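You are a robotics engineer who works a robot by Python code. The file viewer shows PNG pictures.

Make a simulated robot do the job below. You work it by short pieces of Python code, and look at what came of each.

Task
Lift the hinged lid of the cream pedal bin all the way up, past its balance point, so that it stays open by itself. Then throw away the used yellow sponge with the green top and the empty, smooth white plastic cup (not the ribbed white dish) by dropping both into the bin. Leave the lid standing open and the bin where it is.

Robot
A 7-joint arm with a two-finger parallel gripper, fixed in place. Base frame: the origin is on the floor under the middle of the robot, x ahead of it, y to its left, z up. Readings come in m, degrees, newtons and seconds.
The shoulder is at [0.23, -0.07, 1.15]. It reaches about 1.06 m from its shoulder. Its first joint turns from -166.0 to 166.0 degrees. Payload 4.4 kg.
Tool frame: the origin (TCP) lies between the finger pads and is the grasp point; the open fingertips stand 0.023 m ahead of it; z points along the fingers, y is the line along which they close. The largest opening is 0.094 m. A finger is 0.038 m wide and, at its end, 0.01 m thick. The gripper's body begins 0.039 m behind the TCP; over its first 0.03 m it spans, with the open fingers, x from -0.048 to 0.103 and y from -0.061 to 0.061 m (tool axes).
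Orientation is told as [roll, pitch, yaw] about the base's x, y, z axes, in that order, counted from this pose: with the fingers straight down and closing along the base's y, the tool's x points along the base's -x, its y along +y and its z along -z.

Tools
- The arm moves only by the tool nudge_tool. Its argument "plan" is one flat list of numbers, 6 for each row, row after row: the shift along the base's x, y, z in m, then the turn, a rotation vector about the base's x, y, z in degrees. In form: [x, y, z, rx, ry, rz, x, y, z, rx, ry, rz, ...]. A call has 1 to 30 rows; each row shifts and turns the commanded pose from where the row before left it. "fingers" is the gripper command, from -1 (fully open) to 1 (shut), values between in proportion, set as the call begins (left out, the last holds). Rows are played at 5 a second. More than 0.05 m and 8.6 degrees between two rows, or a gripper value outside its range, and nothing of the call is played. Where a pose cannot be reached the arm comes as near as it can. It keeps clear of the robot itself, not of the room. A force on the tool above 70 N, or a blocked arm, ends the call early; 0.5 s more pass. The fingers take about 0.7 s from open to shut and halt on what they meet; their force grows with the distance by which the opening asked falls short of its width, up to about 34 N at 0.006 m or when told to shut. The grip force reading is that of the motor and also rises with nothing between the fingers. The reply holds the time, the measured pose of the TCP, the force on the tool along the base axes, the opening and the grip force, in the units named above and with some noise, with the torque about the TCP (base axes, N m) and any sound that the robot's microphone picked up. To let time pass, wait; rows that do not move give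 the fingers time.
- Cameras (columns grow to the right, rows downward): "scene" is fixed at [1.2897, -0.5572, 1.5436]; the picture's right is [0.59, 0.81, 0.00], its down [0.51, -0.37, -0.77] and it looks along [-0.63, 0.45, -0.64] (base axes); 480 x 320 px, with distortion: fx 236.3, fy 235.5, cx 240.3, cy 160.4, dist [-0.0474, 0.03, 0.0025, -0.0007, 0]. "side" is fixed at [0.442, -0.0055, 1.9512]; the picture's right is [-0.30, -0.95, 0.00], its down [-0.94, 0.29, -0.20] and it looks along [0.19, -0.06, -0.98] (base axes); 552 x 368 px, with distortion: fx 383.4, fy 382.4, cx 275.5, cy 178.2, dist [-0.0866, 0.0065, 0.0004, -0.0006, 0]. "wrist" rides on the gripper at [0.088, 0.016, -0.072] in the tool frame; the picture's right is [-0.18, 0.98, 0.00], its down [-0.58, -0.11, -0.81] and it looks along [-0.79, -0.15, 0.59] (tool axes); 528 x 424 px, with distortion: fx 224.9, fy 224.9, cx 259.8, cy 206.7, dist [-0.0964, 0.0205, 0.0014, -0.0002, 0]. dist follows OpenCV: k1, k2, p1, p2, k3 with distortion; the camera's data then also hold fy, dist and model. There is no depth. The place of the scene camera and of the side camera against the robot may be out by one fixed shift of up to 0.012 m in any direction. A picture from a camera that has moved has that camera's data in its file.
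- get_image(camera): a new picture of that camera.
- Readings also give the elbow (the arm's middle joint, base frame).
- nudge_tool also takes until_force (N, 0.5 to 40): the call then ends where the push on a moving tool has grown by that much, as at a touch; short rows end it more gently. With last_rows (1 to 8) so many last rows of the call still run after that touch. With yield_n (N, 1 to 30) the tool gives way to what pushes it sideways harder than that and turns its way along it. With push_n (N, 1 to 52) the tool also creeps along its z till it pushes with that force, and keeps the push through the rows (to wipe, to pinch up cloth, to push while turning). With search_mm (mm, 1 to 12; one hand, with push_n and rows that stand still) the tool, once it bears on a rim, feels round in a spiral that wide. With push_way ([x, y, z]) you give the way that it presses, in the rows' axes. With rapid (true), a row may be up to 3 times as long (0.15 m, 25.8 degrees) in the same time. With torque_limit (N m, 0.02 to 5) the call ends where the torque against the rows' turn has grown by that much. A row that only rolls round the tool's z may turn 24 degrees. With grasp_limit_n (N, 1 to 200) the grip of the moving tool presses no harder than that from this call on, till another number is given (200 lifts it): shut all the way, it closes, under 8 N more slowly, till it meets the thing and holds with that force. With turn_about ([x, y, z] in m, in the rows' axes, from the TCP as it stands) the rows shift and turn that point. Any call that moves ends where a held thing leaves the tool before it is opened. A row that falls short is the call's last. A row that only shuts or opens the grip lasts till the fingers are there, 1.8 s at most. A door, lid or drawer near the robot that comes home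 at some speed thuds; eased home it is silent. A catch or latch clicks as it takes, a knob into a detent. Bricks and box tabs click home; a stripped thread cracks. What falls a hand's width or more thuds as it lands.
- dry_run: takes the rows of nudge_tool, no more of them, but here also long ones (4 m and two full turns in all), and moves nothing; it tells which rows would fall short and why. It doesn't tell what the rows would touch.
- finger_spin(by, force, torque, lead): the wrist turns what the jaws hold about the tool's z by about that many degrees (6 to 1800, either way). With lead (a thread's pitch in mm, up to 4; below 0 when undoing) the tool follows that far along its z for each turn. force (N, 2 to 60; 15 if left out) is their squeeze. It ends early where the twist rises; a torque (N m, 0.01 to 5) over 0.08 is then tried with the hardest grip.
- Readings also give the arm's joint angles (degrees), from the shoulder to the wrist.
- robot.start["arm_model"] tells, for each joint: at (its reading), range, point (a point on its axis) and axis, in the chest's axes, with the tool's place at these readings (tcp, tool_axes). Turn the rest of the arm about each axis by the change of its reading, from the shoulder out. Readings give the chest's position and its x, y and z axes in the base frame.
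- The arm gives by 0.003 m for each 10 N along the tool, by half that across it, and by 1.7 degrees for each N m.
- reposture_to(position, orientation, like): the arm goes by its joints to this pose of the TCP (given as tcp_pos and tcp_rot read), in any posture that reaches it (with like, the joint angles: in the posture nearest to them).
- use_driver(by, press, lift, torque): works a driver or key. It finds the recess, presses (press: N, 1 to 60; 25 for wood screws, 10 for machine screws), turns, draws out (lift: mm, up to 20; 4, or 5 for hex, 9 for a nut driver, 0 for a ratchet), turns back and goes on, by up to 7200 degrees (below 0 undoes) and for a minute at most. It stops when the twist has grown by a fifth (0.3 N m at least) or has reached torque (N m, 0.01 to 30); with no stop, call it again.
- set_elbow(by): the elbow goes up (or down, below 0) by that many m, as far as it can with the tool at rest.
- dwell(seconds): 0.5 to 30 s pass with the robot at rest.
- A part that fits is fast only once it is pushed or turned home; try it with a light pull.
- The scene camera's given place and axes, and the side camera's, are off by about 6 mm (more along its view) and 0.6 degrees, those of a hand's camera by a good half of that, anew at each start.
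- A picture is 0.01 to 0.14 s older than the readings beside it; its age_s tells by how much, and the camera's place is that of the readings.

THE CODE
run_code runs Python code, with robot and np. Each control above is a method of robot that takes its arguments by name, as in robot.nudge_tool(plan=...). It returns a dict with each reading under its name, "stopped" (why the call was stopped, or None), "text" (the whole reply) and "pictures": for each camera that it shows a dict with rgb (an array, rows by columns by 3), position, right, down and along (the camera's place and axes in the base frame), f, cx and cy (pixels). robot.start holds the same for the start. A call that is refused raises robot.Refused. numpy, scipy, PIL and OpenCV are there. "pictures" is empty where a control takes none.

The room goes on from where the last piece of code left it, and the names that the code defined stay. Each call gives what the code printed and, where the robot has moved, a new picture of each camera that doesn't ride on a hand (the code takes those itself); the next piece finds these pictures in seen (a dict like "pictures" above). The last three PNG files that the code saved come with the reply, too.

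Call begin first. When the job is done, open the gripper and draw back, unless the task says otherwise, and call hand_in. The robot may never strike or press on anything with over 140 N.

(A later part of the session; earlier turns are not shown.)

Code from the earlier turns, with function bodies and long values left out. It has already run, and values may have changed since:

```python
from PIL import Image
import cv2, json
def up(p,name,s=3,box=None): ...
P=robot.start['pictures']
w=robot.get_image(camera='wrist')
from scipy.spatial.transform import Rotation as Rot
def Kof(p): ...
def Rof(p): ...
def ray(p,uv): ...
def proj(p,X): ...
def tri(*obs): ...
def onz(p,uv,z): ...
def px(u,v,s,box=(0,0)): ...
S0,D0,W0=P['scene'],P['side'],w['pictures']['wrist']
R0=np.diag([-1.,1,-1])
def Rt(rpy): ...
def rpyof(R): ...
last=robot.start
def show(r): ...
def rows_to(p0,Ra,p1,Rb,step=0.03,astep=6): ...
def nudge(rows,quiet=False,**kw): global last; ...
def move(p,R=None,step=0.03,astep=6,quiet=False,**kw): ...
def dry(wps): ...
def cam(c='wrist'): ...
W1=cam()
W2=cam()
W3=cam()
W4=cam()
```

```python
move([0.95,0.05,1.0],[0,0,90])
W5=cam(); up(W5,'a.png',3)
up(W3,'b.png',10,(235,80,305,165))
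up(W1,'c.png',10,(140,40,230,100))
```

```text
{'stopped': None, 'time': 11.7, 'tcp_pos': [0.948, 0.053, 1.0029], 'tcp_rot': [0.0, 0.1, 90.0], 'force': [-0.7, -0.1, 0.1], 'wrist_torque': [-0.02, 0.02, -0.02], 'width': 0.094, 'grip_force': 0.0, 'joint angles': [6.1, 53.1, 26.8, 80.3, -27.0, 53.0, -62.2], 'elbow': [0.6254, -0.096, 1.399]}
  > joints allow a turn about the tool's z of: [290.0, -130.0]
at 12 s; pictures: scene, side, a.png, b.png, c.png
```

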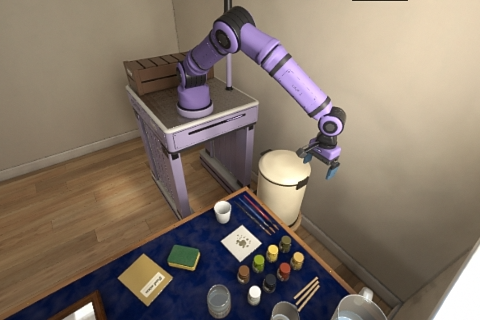

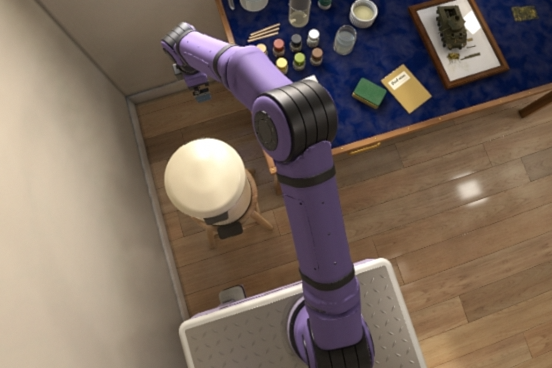

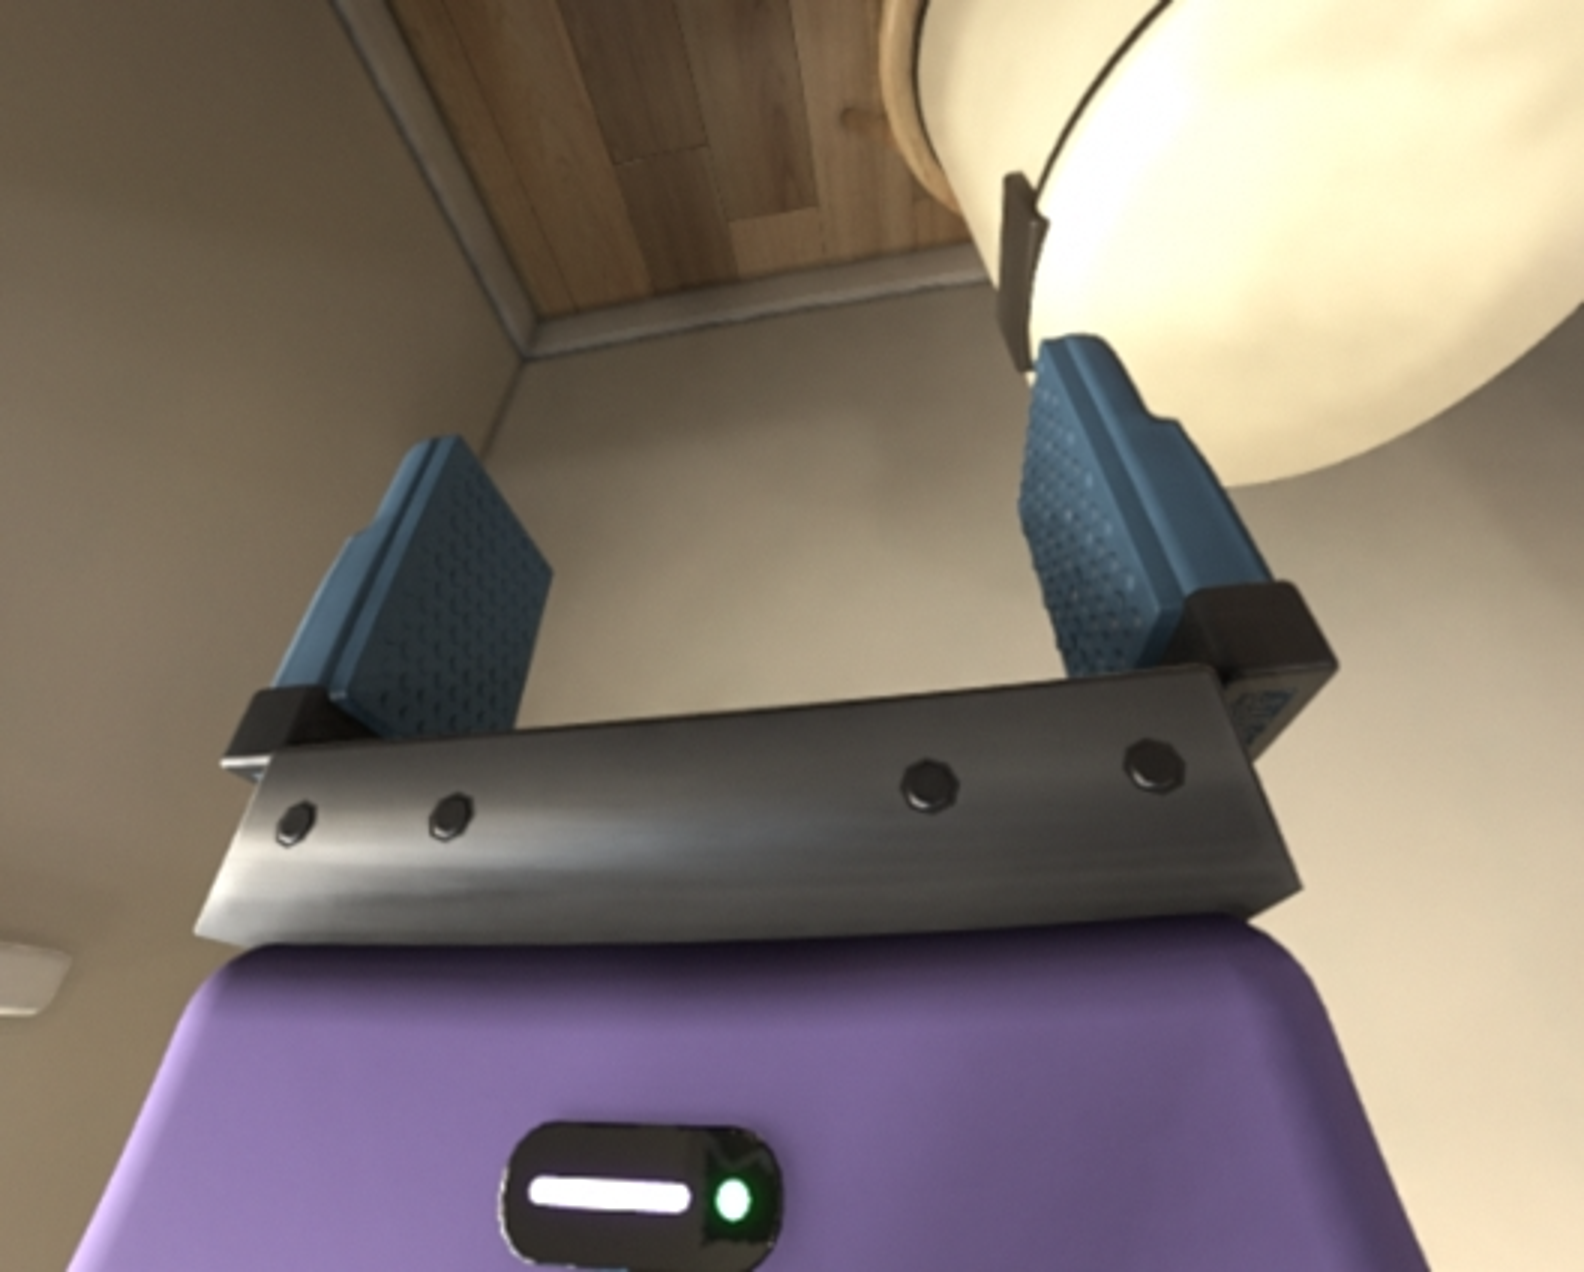

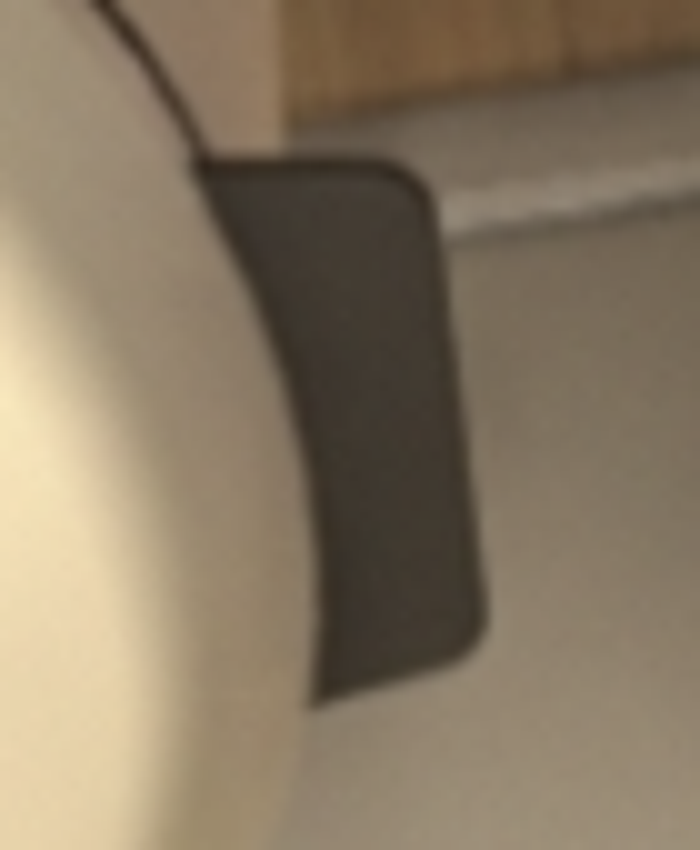

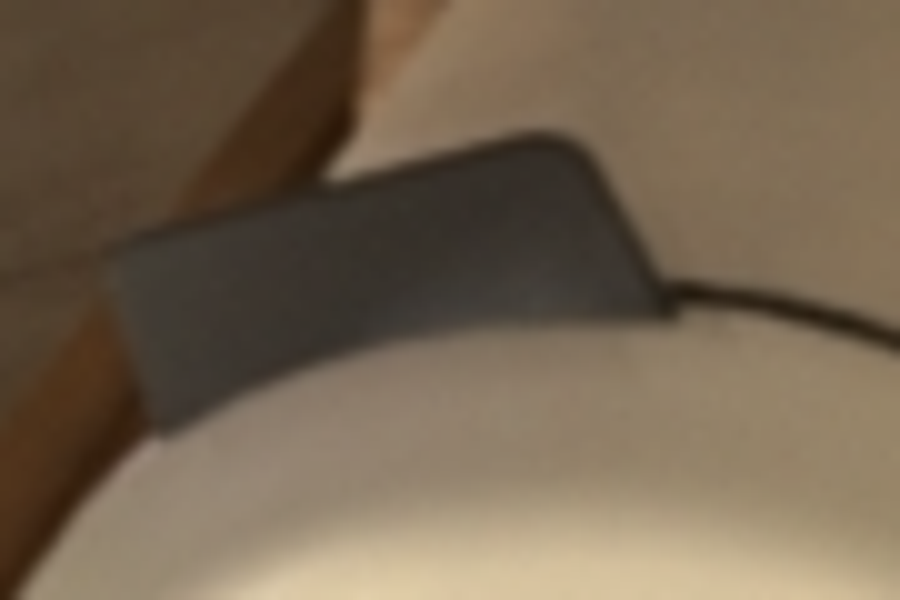

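```python
b1,b2,b3=(140,40),(210,45),(235,80)
for n,a,b,c in [('root-',(160,437),(148,412),(195,175)),('root+',(680,320),(727,310),(312,708)),('out-',(100,262),(132,215),(432,178)),('out+',(568,135),(675,108),(490,655))]:
    print(n,tri((W1,px(*a,10,b1)),(W2,px(*b,8,b2)),(W3,px(*c,10,b3))))
from scipy.optimize import least_squares
seam=[(W1,[(430,140),(480,158),(520,184),(548,215)],2),(W2,[(412,222),(430,205),(450,190),(610,161),(650,173),(690,200)],2),
(W3,[(240,63),(290,60),(350,69),(400,87),(450,120),(490,160),(508,187)],2),(W4,[(480,142),(520,92),(570,52),(630,28),(690,20),(740,26)],2),(W5,[(1165,5),(1110,65),(1070,122),(1040,190)],3)]
def res(q):
    out=[]
    for p,pts,s in seam:
        for u in pts:
            X=onz(p,px(*u,s),q[2]); out.append(np.hypot(X[0]-q[0],X[1]-q[1])-q[3])
    return out
f=least_squares(res,[0.72,0.127,0.79,0.115],diff_step=1e-3);print(f.x.round(4),np.round(f.fun,4))
print('hinge top -y',tri((W5,px(1042,222,3)),(W4,px(453,250,2))))
print('hinge top +y',tri((W5,px(1028,370,3)),(W4,px(480,326,2))))
up(W5,'a.png',10,(315,40,375,135)); up(W4,'b.png',10,(210,85,270,180))
```

```text
root- (array([0.6085, 0.0838, 0.7961]), [0.0047, 0.0027, 0.0072])
root+ (array([0.6093, 0.1637, 0.7947]), [0.004, 0.0029, 0.0063])
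out- (array([0.5828, 0.0892, 0.7965]), [0.0038, 0.0035, 0.0066])
out+ (array([0.583 , 0.1584, 0.7955]), [0.0043, 0.0038, 0.0072])
[0.7299 0.1277 0.7981 0.1313] [ 0.0024 -0.     -0.0012 -0.0022  0.0039  0.004   0.0044  0.003   0.002
 -0.001   0.0015  0.0002 -0.0008 -0.0014 -0.0033 -0.0053 -0.0069  0.001
  0.0009  0.0015  0.0005 -0.0007 -0.0017  0.0001  0.0005  0.0003 -0.0019]
hinge top -y (array([0.8529, 0.0861, 0.8135]), [0.0003, 0.0003])
hinge top +y (array([0.8527, 0.151 , 0.8125]), [0.0003, 0.0003])
at 12 s; pictures: a.png, b.png
```

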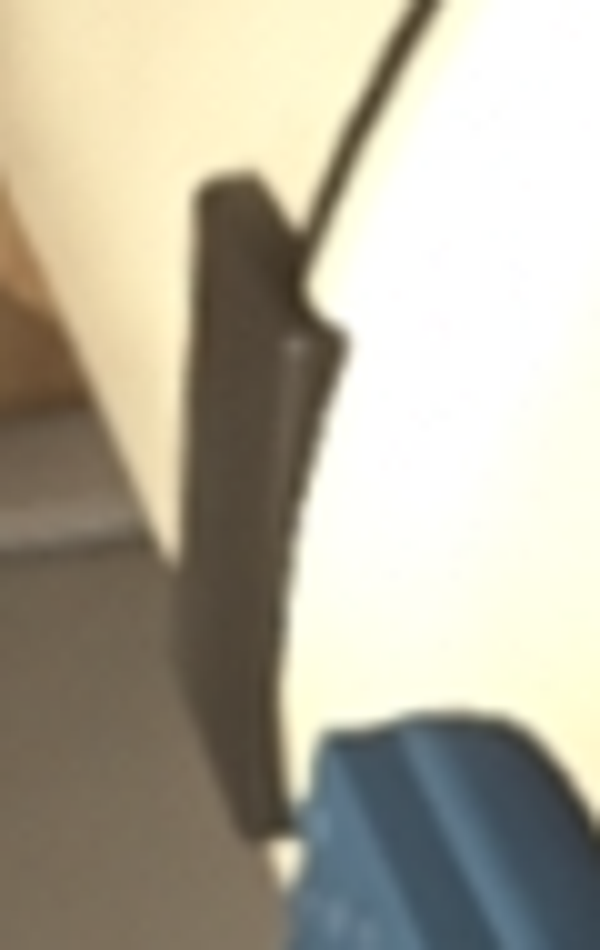

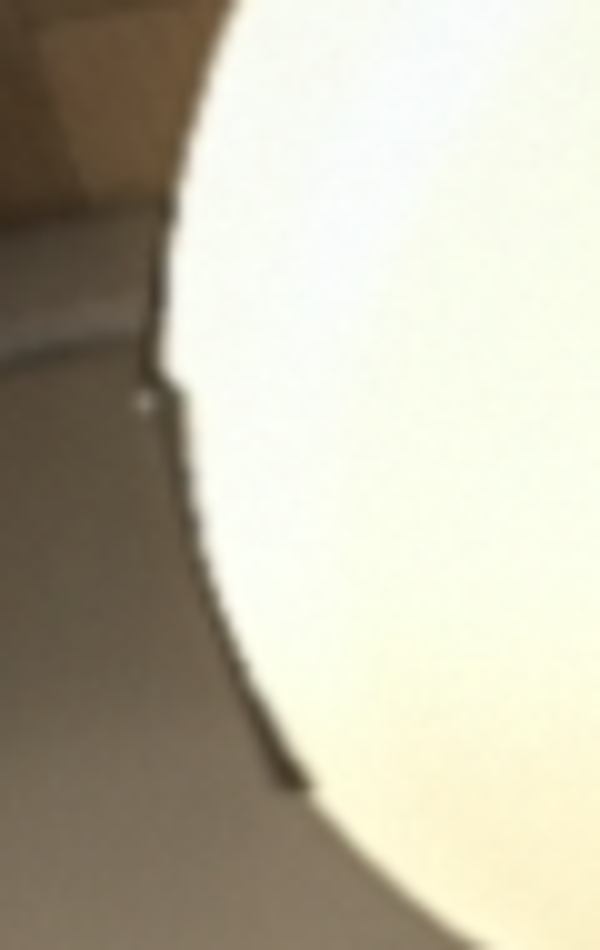

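```python
W5b=cam()
Rc=Rt(last['tcp_rot']);pc=np.array(last['tcp_pos'])
print('cam in tool',Rc.T@(W5b['position']-pc),(Rof(W5b)@Rc).round(4))
pts=np.array([[sx*0.019,sy*0.047,0.023] for sx in(1,-1) for sy in (1,-1)]+[[0.019,sy*0.057,0.023] for sy in (1,-1)])
uv=proj(W5b,pts@Rc.T+pc);print(np.c_[pts,uv].round(3))
def overlay(p,X,name,s=3,box=None,lines=False,col=(255,0,0)):
    box=box or (0,0,p['rgb'].shape[1],p['rgb'].shape[0])
    im=Image.fromarray(p['rgb'].astype(np.uint8)).crop(box); im=np.array(im.resize((int(im.width*s),int(im.height*s)),Image.BICUBIC))
    for u in proj(p,X):
        q=((u-np.array(box[:2])+.5)*s-.5)
        if np.abs(q).max()<5000: cv2.circle(im,(int(round(q[0])),int(round(q[1]))),2,col,-1)
    Image.fromarray(im).save(name)
overlay(W5b,pts@Rc.T+pc,'a.png',5,(100,90,420,260))
print(np.abs(W5b['rgb'].astype(float)-W5['rgb']).mean(), W5b['position'],W5['position'],W5b['along'],W5['along'])
```

```text
cam in tool [ 0.08802623  0.0178     -0.07224648] [[-0.1839  0.9829 -0.0018]
 [-0.5809 -0.1102 -0.8065]
 [-0.7929 -0.1472  0.5913]]
[[ 1.90000e-02  4.70000e-02  2.30000e-02  3.44251e+02  1.24955e+02]
 [ 1.90000e-02 -4.70000e-02  2.30000e-02  1.66503e+02  1.52851e+02]
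 [-1.90000e-02  4.70000e-02  2.30000e-02  3.37914e+02  1.77795e+02]
 [-1.90000e-02 -4.70000e-02  2.30000e-02  1.94421e+02  1.95622e+02]
 [ 1.90000e-02  5.70000e-02  2.30000e-02  3.64958e+02  1.22268e+02]
 [ 1.90000e-02 -5.70000e-02  2.30000e-02  1.50528e+02  1.55789e+02]]
2.867719053744997 [ 0.9302 -0.0349  1.0753] [ 0.9302 -0.0349  1.0753] [ 0.1472  0.7919 -0.5927] [ 0.1472  0.7919 -0.5927]
at 12 s; pictures: a.png
```

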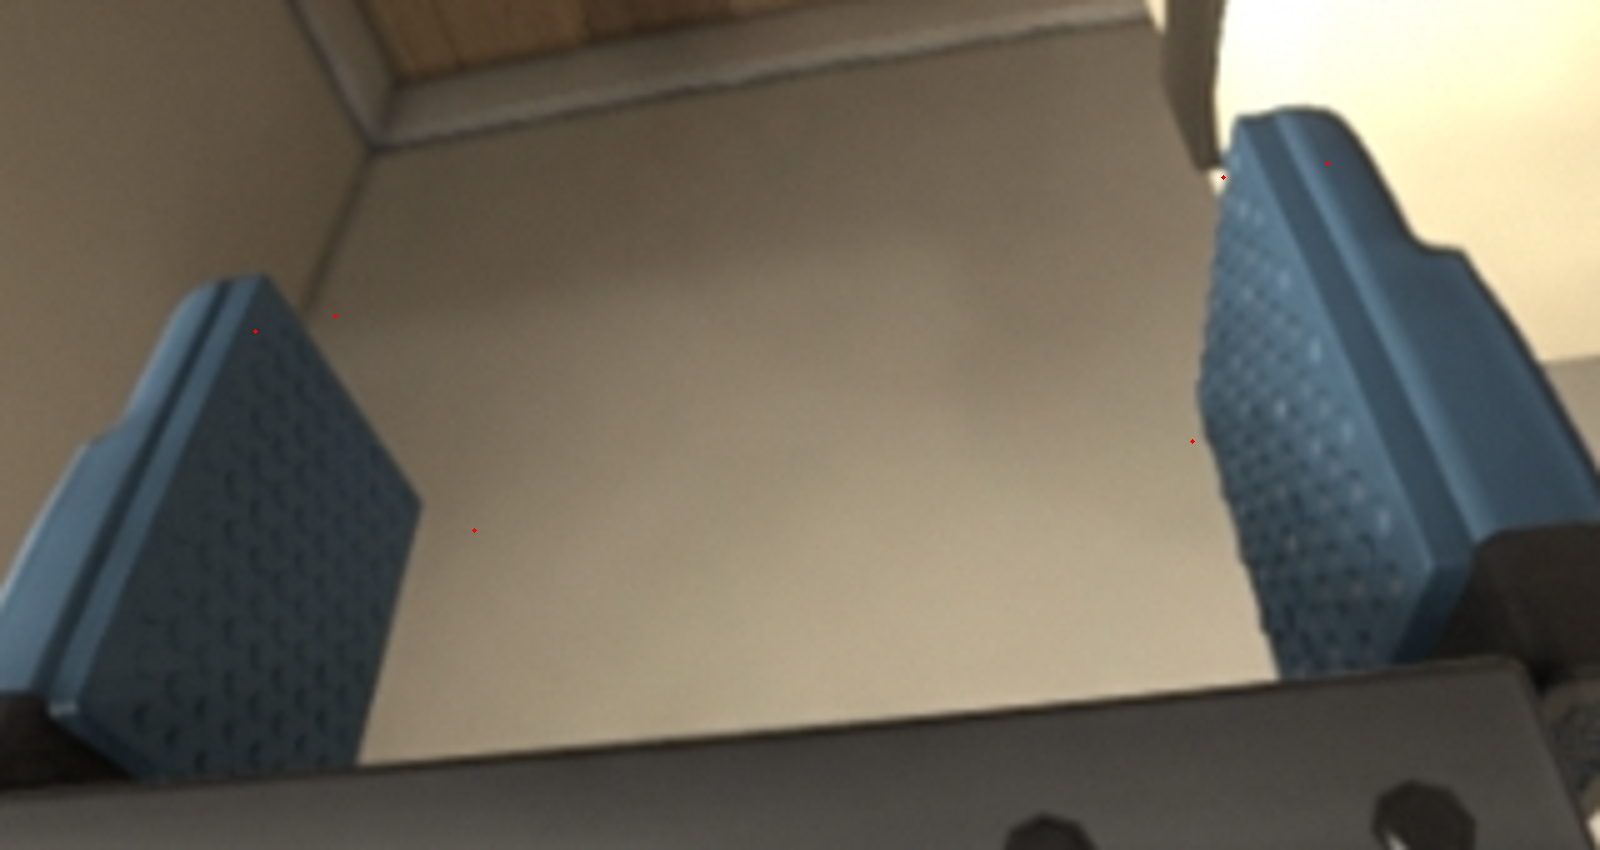

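```python
CT=np.array([0.088,0.0178,-0.0722]); RCT=Rof(W5b)@Rc   # rows: cam axes in tool
def corr(p,q):
    R=Rof(p); Rn=Rot.from_rotvec(q[3:6]).as_matrix()@R
    n=dict(p); n['position']=np.array(p['position'])+R.T@q[:3]; n['right'],n['down'],n['along']=Rn; return n
cams=dict(W0=W0,W1=W1,W2=W2,W3=W3,W4=W4,W5=W5,S0=S0,D0=D0)
b5,b4=(315,40),(210,85)
feat={
'root-':dict(W1=px(160,437,10,b1),W2=px(148,412,8,b2),W3=px(195,175,10,b3),W0=px(222,680,8,(140,30)),D0=px(700,778,9,(150,125))),
'root+':dict(W1=px(680,320,10,b1),W2=px(727,310,8,b2),W3=px(312,708,10,b3),W0=px(442,630,8,(140,30)),D0=px(478,838,9,(150,125)),W4=px(824,284,2)),
'out-':dict(W1=px(100,262,10,b1),W2=px(132,215,8,b2),W3=px(432,178,10,b3),S0=px(198,187,10,(240,135))),
'out+':dict(W1=px(568,135,10,b1),W2=px(675,108,8,b2),W3=px(490,655,10,b3),S0=px(298,138,10,(240,135))),
'hinge-':dict(W5=px(292,340,10,b5),W4=px(146,400,10,b4),S0=px(588,470,10,(240,135))),
'hinge+':dict(W5=px(262,838,10,b5),W4=px(285,790,10,b4),S0=px(690,420,10,(240,135))),
'room':dict(W5=px(524,361,3),W4=px(298,265,2),W1=px(655,316,2),W0=px(605,312,2),D0=px(378,290,3)),
'tcorner':dict(S0=px(65,515,10,(240,135)),D0=px(1090,440,9,(150,125)),W1=px(226,259,2)),
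'cup':dict(S0=px(668,622,3),D0=px(959,370,3),W0=px(202,360,2),W1=px(117,394,2)),
}
fing=[([0.019,0.047,0.023],px(1238,118,5,(100,90))),([0.019,-0.047,0.023],px(264,275,5,(100,90))),([-0.019,0.047,0.023],px(1197,390,5,(100,90))),([-0.019,-0.047,0.023],px(422,502,5,(100,90)))]
def BA():
    names=list(feat); cn=list(cams)
    X0=np.array([tri(*[(cams[c],u) for c,u in feat[n].items()])[0] for n in names])
    def unpack(x):
        qw=x[:6]; qs=x[6:6+6*len(cn)].reshape(-1,6); e=x[6+6*len(cn):]
        C={c:corr(cams[c],qs[i]+(qw if c[0]=='W' else 0)) for i,c in enumerate(cn)}
        return qw,qs,C,e[:4],e[4:7],e[7:].reshape(-1,3)
    def res(x):
        qw,qs,C,circ,fo,X=unpack(x); out=[]
        for i,n in enumerate(names):
            for c,u in feat[n].items(): out+=list((proj(C[c],X[i])[0]-u)/0.6)
        T=dict(W5);T['position']=CT;T['right'],T['down'],T['along']=RCT;T=corr(T,qw)
        for P3,u in fing:
            P3=np.array(P3)+fo*np.sign(P3); out+=list((proj(T,P3)[0]-u)/0.7)
        out+=list(fo/0.0008)
        for c,(p,pts,s) in zip(['W1','W2','W3','W4','W5'],seam):
            for u in pts:
                o,d=ray(C[c],px(*u,s)); Y=o+d*(circ[2]-o[2])/d[2]; out.append((np.hypot(Y[0]-circ[0],Y[1]-circ[1])-circ[3])/0.0015)
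        out+=list(qw[:3]/0.004)+list(qw[3:]/np.radians(0.5))
        for i,c in enumerate(cn):
            sp,sr=(0.0005,0.08) if c[0]=='W' else (0.009,0.6)
            out+=list(qs[i,:3]/sp)+list(qs[i,3:]/np.radians(sr))
        return np.array(out)
    f=least_squares(res,np.r_[np.zeros(6+6*len(cn)),[0.73,0.127,0.79,0.125],0,0,0,X0.ravel()],loss='soft_l1',x_scale=0.01)
    qw,qs,C,circ,fo,X=unpack(f.x)
    print('cost',f.cost,len(f.fun),'qw',qw[:3].round(4),np.degrees(qw[3:]).round(2),'fo',fo.round(4),'circle',circ.round(4))
    for i,n in enumerate(names): print(n,X[i].round(4),{c:(proj(C[c],X[i])[0]-u).round(1).tolist() for c,u in feat[n].items()})
    return qw,dict(zip(cn,qs)),C
qw,qs,C=BA()
print(qs['S0'].round(4),qs['D0'].round(4))
```

```text
cost 20.07396421992385 166 qw [0.0027 0.0026 0.0087] [ 0.15 -0.26  0.08] fo [-0.0007  0.0009 -0.    ] circle [0.7304 0.1295 0.7938 0.1243]
root- [0.6108 0.0899 0.8055] {'W1': [-0.0, 0.7], 'W2': [0.1, -0.1], 'W3': [0.4, -0.1], 'W0': [0.1, -0.3], 'D0': [-0.1, -0.8]}
root+ [0.611  0.1664 0.8043] {'W1': [-0.5, 0.0], 'W2': [0.3, -0.1], 'W3': [-0.1, 0.2], 'W0': [-0.1, 0.1], 'D0': [0.1, 0.2], 'W4': [-0.3, -0.1]}
out- [0.5862 0.0949 0.8053] {'W1': [0.0, -0.5], 'W2': [0.0, 0.3], 'W3': [0.0, -0.1], 'S0': [0.2, -0.3]}
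out+ [0.586  0.1613 0.8044] {'W1': [0.1, -0.2], 'W2': [0.1, 0.5], 'W3': [0.5, -0.2], 'S0': [-0.1, 0.2]}
hinge- [0.854  0.0958 0.8093] {'W5': [0.3, 0.3], 'W4': [-0.2, -0.3], 'S0': [0.4, 0.7]}
hinge+ [0.853  0.1605 0.8108] {'W5': [-0.2, -0.1], 'W4': [0.1, -0.0], 'S0': [-0.2, -0.6]}
room [1.4365 0.4883 0.12  ] {'W5': [-0.2, -0.1], 'W4': [0.0, 0.4], 'W1': [-0.3, -0.3], 'W0': [-0.0, -0.0], 'D0': [-0.1, 0.1]}
tcorner [ 0.691  -0.0702  0.7501] {'S0': [0.1, 0.0], 'D0': [-0.1, -0.2], 'W1': [-0.1, -0.1]}
cup [ 0.7801 -0.258   0.8213] {'S0': [-0.2, 0.0], 'D0': [0.2, 0.6], 'W0': [-0.1, 0.4], 'W1': [0.4, 0.1]}
[ 0.004   0.0012 -0.0031  0.0017 -0.0108 -0.0001] [ 0.0027 -0.0019  0.0059  0.0033 -0.0003 -0.0045]
at 12 s; pictures: none, as the robot has not moved
```

```python
def cw(): return corr(cam('wrist'),qw)
def cs(): return corr(cam('scene'),qs['S0'])
def cd(): return corr(cam('side'),qs['D0'])
def Ry(a): return Rot.from_euler('y',a,degrees=True).as_matrix()
def Rth(th): return Ry(-th)@Rt([0,0,90])
H=np.array([0.853,0.128,0.801]); E0=np.array([0.586,0.128,0.802])
def edge(phi): return H+Ry(phi)@(E0-H)
def pose(phi,th,d,w,gap=0):
    t=np.radians(th); z=np.array([np.sin(t),0,-np.cos(t)]); n=np.array([np.cos(t),0,np.sin(t)])
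    return edge(phi)+(d-0.023)*z+(w/2-gap)*n, Rth(th)
p,R=pose(0,60,0.012,0.094,0.008);print(p,rpyof(R))
wps=[([0.62,0.128,1.0],Rth(0)),([0.58,0.128,0.95],Rth(30)),([0.565,0.128,0.90],Rth(60)),(p+[-0.025,0,0],R),(p,R),pose(15,60,0.012,0.094),pose(30,60,0.012,0.094)]+[pose(a,90-a,0.012,0.012) for a in (30,45,60,75,90,105,115)]
r=dry(wps);print(r)
```

```text
[0.59597372 0.128      0.84127499] [-6.00000000e+01 -1.27222187e-14  9.00000000e+01]
would fall short: row 2, 3, 4, 5, 6, 7, 8 (row 2: joint 4 at its end (1 is at the shoulder); short by 0.005 m and 2.0 degrees; another posture of the arm reaches the last pose)
{'stopped': None, 'text': 'would fall short: row 2, 3, 4, 5, 6, 7, 8 (row 2: joint 4 at its end (1 is at the shoulder); short by 0.005 m and 2.0 degrees; another posture of the arm reaches the last pose)', 'would fall short': 'row 2, 3, 4, 5, 6, 7, 8 (row 2: joint 4 at its end (1 is at the shoulder); short by 0.005 m and 2.0 degrees; another posture of the arm reaches the last pose)', 'pictures': {}}
at 12 s; pictures: scene, side
```

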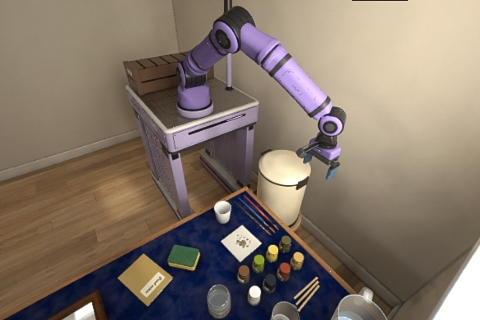

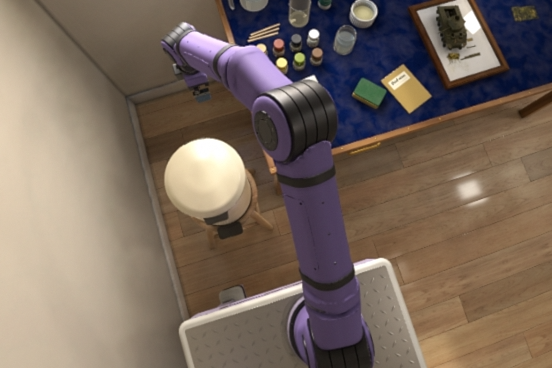

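```python
p,R=pose(0,45,0.017,0.094,0.008);print(p,rpyof(R))
wps=[([0.70,0.128,1.0],Rth(0)),([0.66,0.128,0.95],Rth(30)),([0.62,0.128,0.89],Rth(45)),(p+[-0.025,0,0],R),(p,R)]+[pose(a,45,0.016,0.094) for a in (10,20,30,45)]+[pose(a,90-a,0.012,0.012) for a in (45,60,75,90,105,115)]
for q,R_ in wps: print(np.round(q,3), np.linalg.norm(q-R_[:,2]*0.177-[0.2303,-0.0703,1.1495]).round(3))
r=dry(wps)
```

```text
[0.60933452 0.128      0.83381981] [-4.50000000e+01 -1.27222187e-14  9.00000000e+01]
[0.7   0.128 1.   ] 0.511
[0.66  0.128 0.95 ] 0.397
[0.62  0.128 0.89 ] 0.357
[0.584 0.128 0.834] 0.358
[0.609 0.128 0.834] 0.374
[0.619 0.128 0.887] 0.357
[0.631 0.128 0.931] 0.352
[0.651 0.128 0.974] 0.359
[0.693 0.128 1.029] 0.392
[0.661 0.128 1.003] 0.365
[0.72  0.128 1.045] 0.45
[0.788 0.128 1.071] 0.557
[0.86  0.128 1.079] 0.669
[0.932 0.128 1.068] 0.778
[0.977 0.128 1.05 ] 0.847
every row is in reach
at 12 s; pictures: scene, side
```

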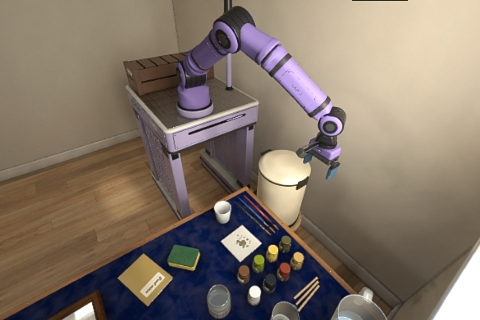

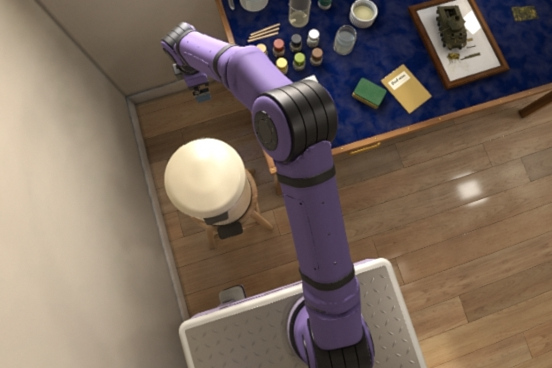

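```python
move([0.70,0.128,1.0],Rth(0),quiet=True)
move([0.66,0.128,0.95],Rth(30),quiet=True)
move([0.605,0.128,0.885],Rth(45),step=0.02,astep=4)
move([0.588,0.128,0.865],Rth(45),step=0.01)
W6=cw()
def tabpts(phi):
    a=[[0.586,y,0.805] for y in np.linspace(0.095,0.161,8)]+[[x,y,0.805] for x in np.linspace(0.59,0.611,4) for y in (0.091,0.165)]
    return (np.array(a)-H)@Ry(phi).T+H
overlay(W6,tabpts(0),'a.png',3)
up(cs(),'b.png',6,(210,60,350,230))
```

```text
{'stopped': None, 'time': 17.3, 'tcp_pos': [0.6052, 0.1265, 0.884], 'tcp_rot': [-45.1, 0.2, 89.9], 'force': [0.0, -0.2, -0.2], 'wrist_torque': [0.0, 0.0, 0.0], 'width': 0.094, 'grip_force': 0.1, 'joint angles': [-84.7, 68.2, -47.3, 145.3, -1.7, -43.5, -18.3], 'elbow': [0.3032, 0.3671, 1.2926]}
  > joints allow a turn about the tool's z of: [340.0, -100.0]
{'stopped': None, 'time': 18.3, 'tcp_pos': [0.5879, 0.129, 0.8658], 'tcp_rot': [-45.0, 0.3, 89.9], 'force': [0.4, 0.6, 0.8], 'wrist_torque': [0.01, -0.02, -0.01], 'width': 0.094, 'grip_force': 0.0, 'joint angles': [-86.3, 70.8, -44.9, 145.6, 1.7, -44.6, -17.3], 'elbow': [0.2854, 0.3808, 1.2768]}
  > joints allow a turn about the tool's z of: [340.0, -80.0]
at 18 s; pictures: scene, side, a.png, b.png
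```

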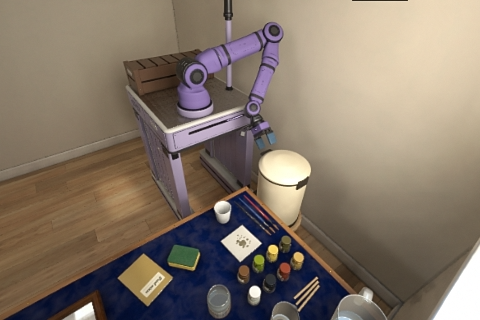

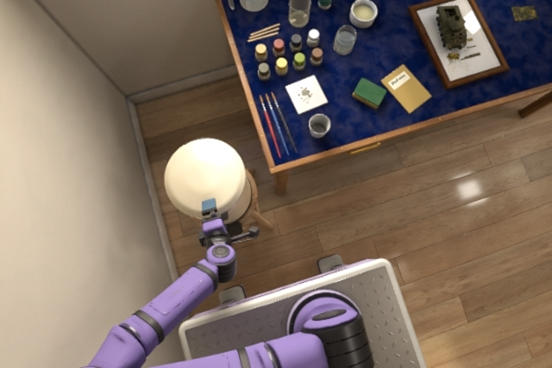

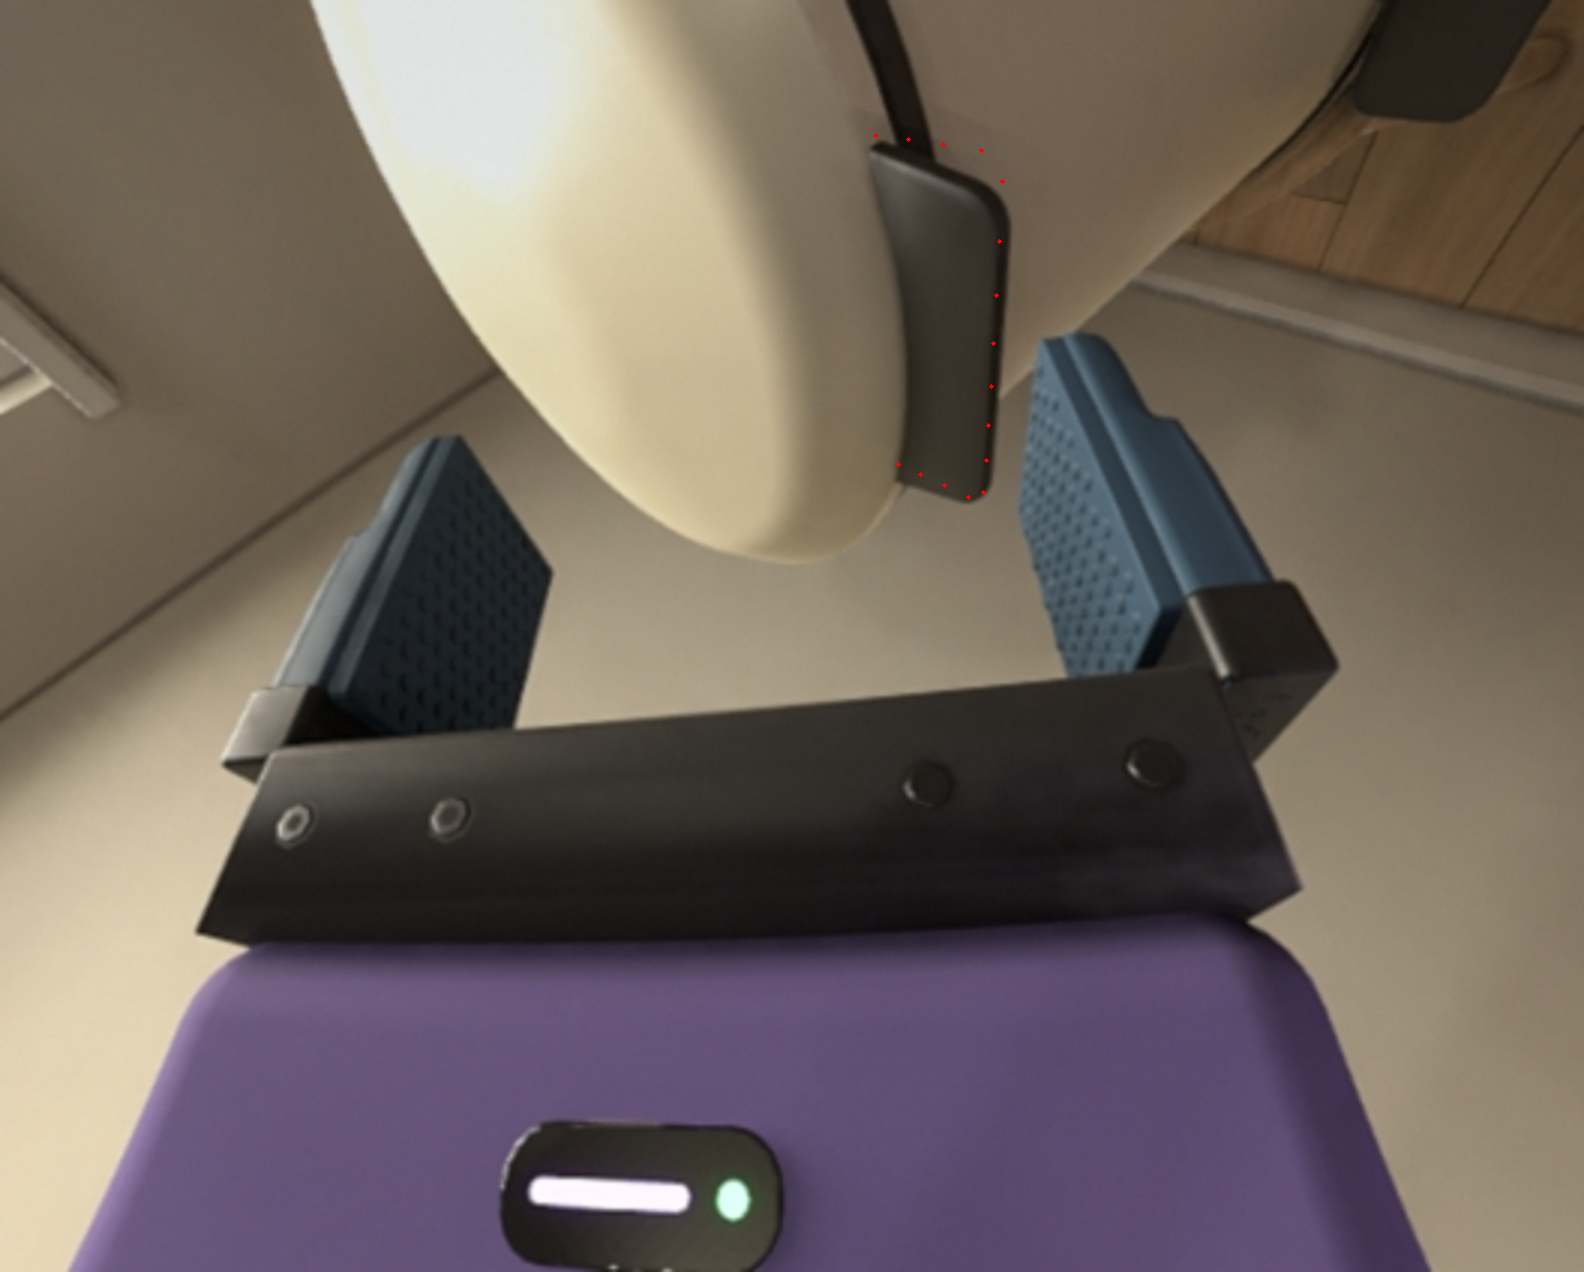

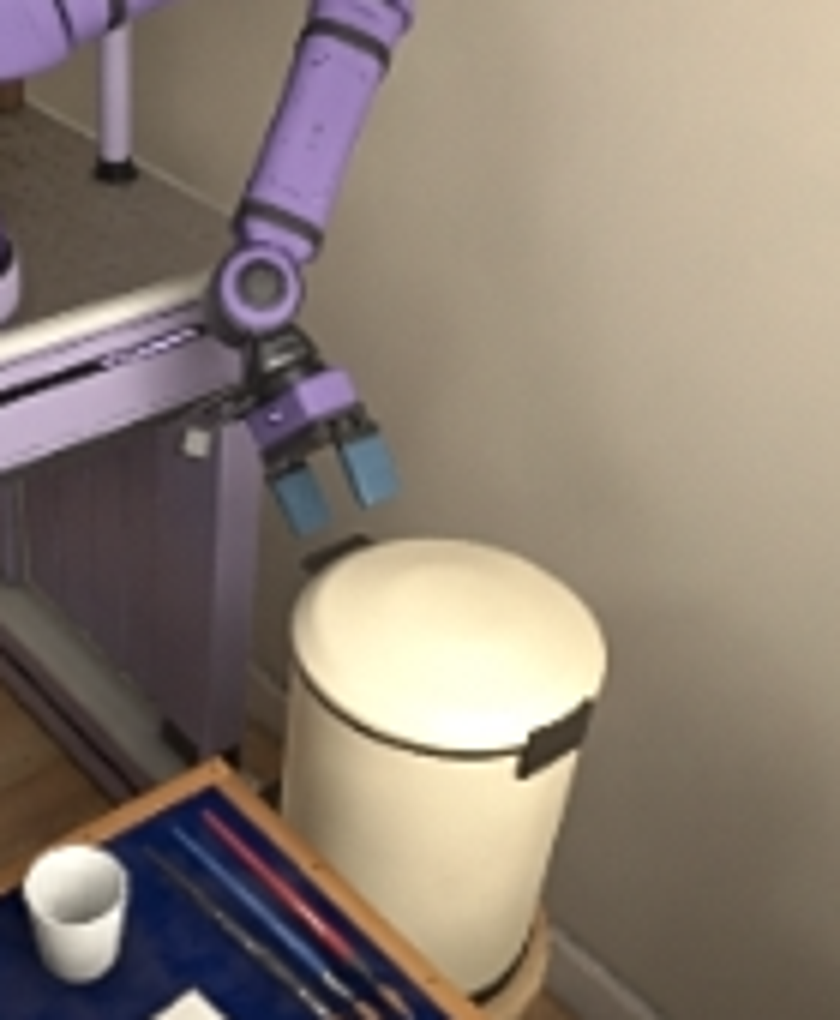

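```python
sil=[(W6,[(315,5),(350,105),(400,205),(445,290),(490,360),(560,440),(620,495),(690,540)],3),(C['W3'],[(128,190),(140,250),(170,305),(210,345)],2)]
rs=np.array([0,0.03,0.05,0.07,0.085,0.1,0.11]);best=np.full(len(rs),9.)
for p_,pts,s in sil:
    for u in pts:
        o,d=ray(p_,px(*u,s));Y=o+np.linspace(0.02,0.6,3000)[:,None]*d;r=np.hypot(Y[:,0]-0.73,Y[:,1]-0.1285)
        for i,rr in enumerate(rs):
            m=r<=rr+0.001
            if m.any(): best[i]=min(best[i],Y[m,2].min())
print(np.c_[rs,best].round(4))
last=robot.set_elbow(by=0.10);show(last)
```

```text
[[0.     9.    ]
 [0.03   0.8445]
 [0.05   0.8393]
 [0.07   0.8337]
 [0.085  0.8297]
 [0.1    0.825 ]
 [0.11   0.8199]]
{'stopped': None, 'time': 19.8, 'tcp_pos': [0.5876, 0.1288, 0.8648], 'tcp_rot': [-45.1, 0.3, 89.8], 'force': [1.1, -0.1, 0.2], 'wrist_torque': [0.01, -0.01, 0.03], 'width': 0.094, 'grip_force': 0.1, 'joint angles': [-63.3, 56.9, -22.2, 145.7, 22.8, -50.7, -54.0], 'elbow': [0.4279, 0.2901, 1.3713]}
at 20 s; pictures: scene, side
```

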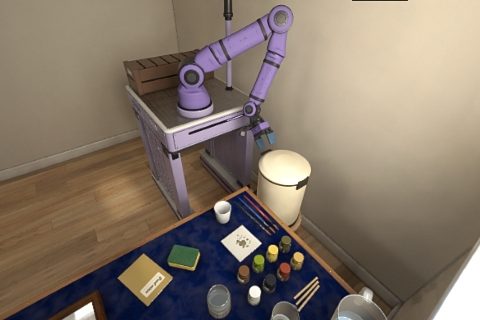

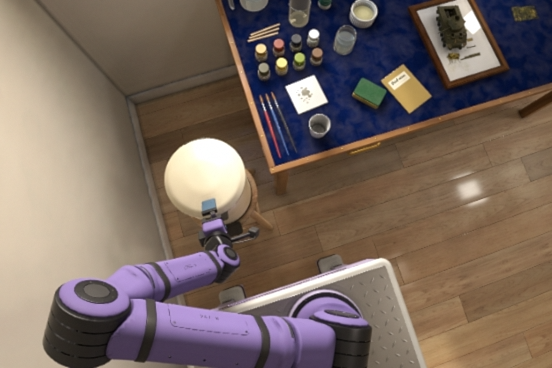

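```python
p,R=pose(0,45,0.017,0.094,0.006);print(p)
move([0.589,0.128,p[2]],R,step=0.01,until_force=4)
move(p,R,step=0.005,until_force=4)
W7=cw();overlay(W7,tabpts(0),'a.png',3)
up(cs(),'b.png',6,(210,60,350,230))
```

```text
[0.61074874 0.128      0.83523402]
{'stopped': None, 'time': 21.4, 'tcp_pos': [0.5888, 0.1272, 0.8348], 'tcp_rot': [-45.2, -0.3, 90.4], 'force': [-0.6, -0.3, 0.2], 'wrist_torque': [0.0, 0.02, 0.0], 'width': 0.094, 'grip_force': 0.0, 'joint angles': [-62.1, 61.8, -20.8, 143.6, 22.4, -53.7, -52.0], 'elbow': [0.4418, 0.3031, 1.3339]}
  > joints allow a turn about the tool's z of: [340.0, -160.0]
{'stopped': None, 'time': 22.9, 'tcp_pos': [0.6118, 0.1286, 0.8357], 'tcp_rot': [-45.2, -0.1, 89.9], 'force': [-0.2, -0.1, -0.8], 'wrist_torque': [0.01, 0.04, -0.01], 'width': 0.094, 'grip_force': 0.1, 'joint angles': [-60.6, 61.0, -22.0, 141.3, 20.9, -51.1, -53.0], 'elbow': [0.4491, 0.2964, 1.3433]}
  > joints allow a turn about the tool's z of: [340.0, -160.0]
at 23 s; pictures: scene, side, a.png, b.png
```

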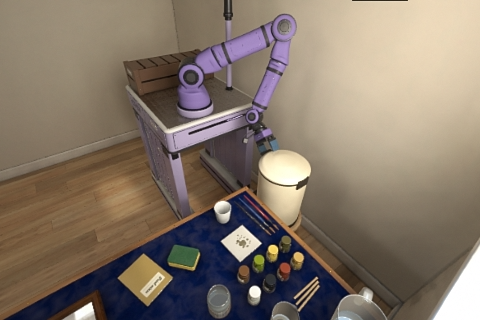

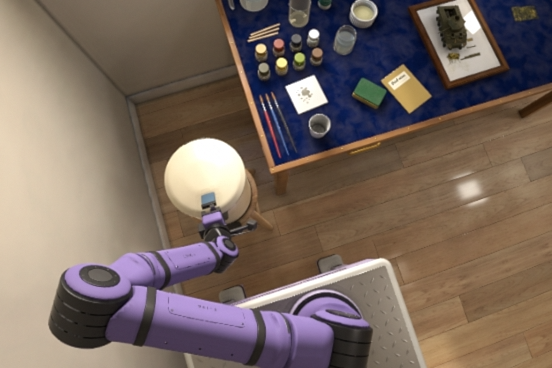

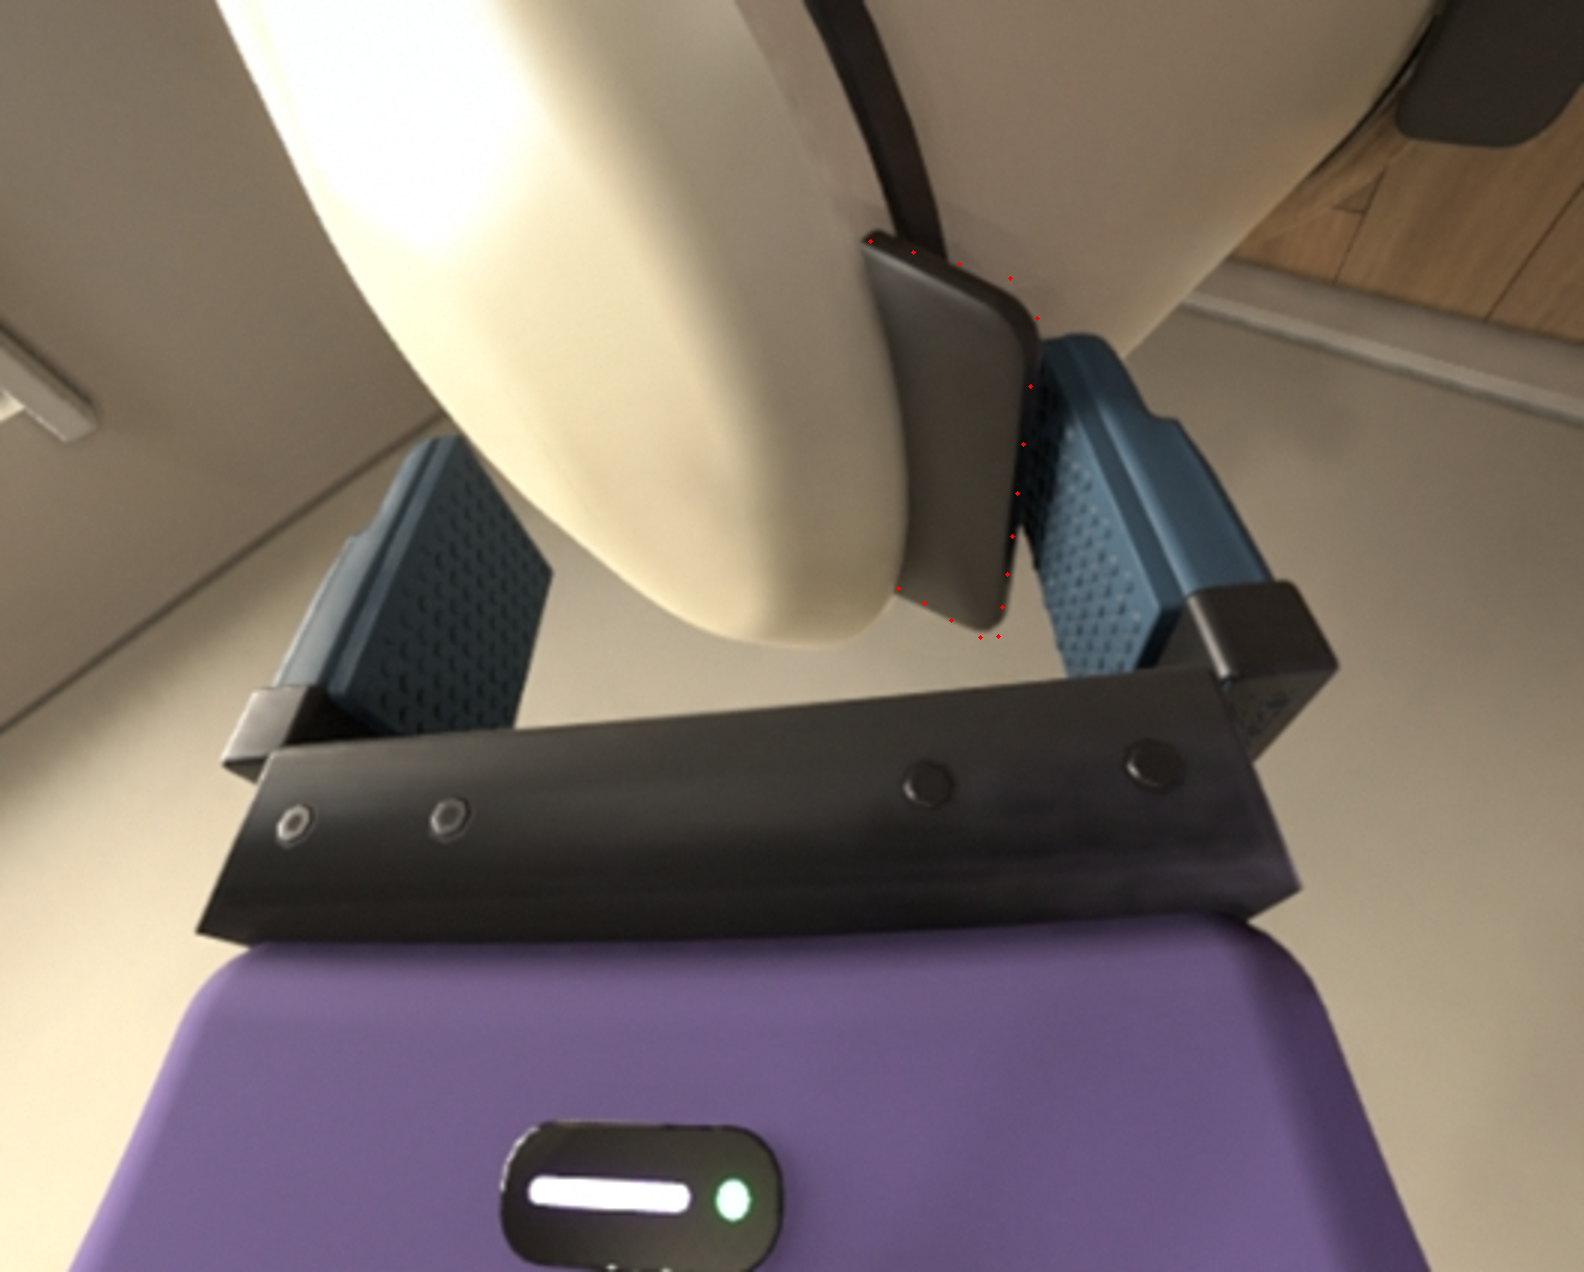

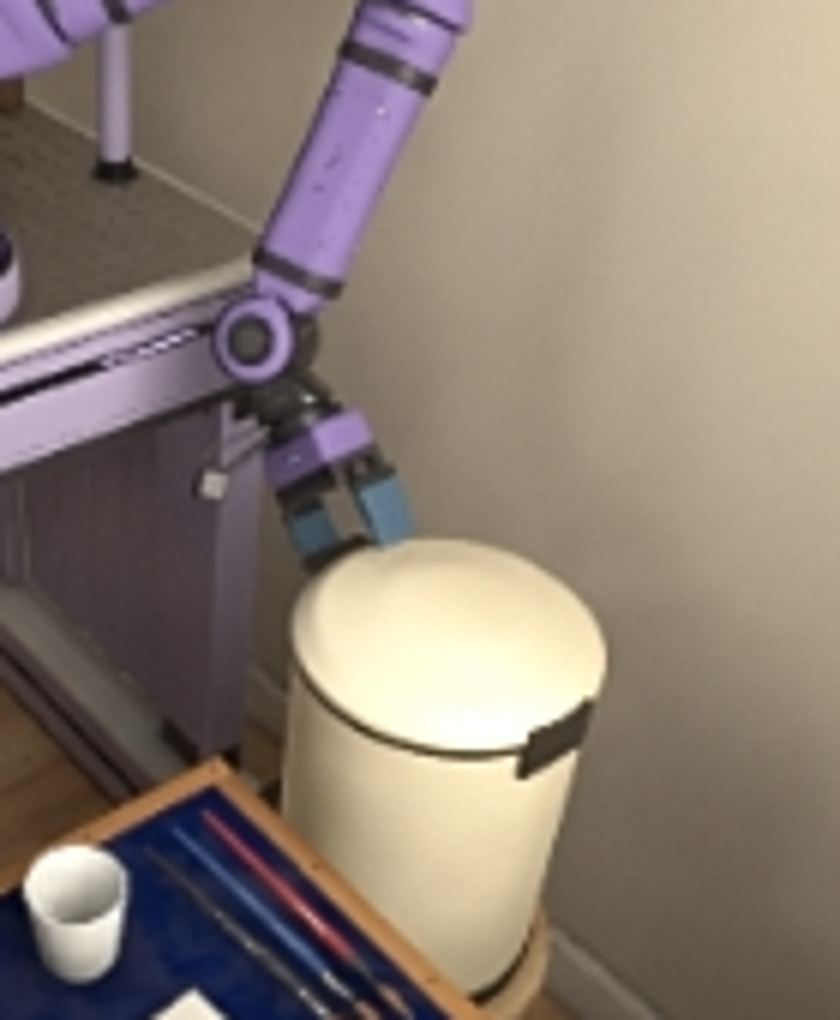

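```python
cmd=(np.array(last['tcp_pos']),Rth(45))
def path(wps,step=0.01,astep=4,**kw):
    global cmd
    rows=[];p,R=cmd
    for q,Q in wps:
        rows+=rows_to(p,R,q,Q,step,astep);p,R=np.array(q),Q
    assert len(rows)<=30,len(rows)
    r=nudge(rows,**kw)
    cmd=(p,R) if not r['stopped'] else (np.array(r['tcp_pos']),Rt(r['tcp_rot']))
    print('err',(np.array(r['tcp_pos'])-p).round(4))
    return r
path([pose(a,45,0.017-0.002*a/15,0.094) for a in (0,1,2,4,6,8,10,12,14,15)],until_force=8)
W8=cw();overlay(W8,tabpts(15),'a.png',3)
up(cs(),'b.png',6,(210,60,350,230))
```

```text
{'stopped': None, 'time': 26.3, 'tcp_pos': [0.622, 0.1292, 0.9109], 'tcp_rot': [-45.0, -0.1, 90.0], 'force': [-0.5, -0.6, -1.2], 'wrist_torque': [-0.05, 0.02, 0.05], 'width': 0.094, 'grip_force': 0.0, 'joint angles': [-62.0, 49.3, -26.8, 144.7, 18.3, -43.8, -57.5], 'elbow': [0.4262, 0.2552, 1.423]}
  > joints allow a turn about the tool's z of: [350.0, -210.0]
err [-0.0009  0.0012  0.0009]
at 26 s; pictures: scene, side, a.png, b.png
```

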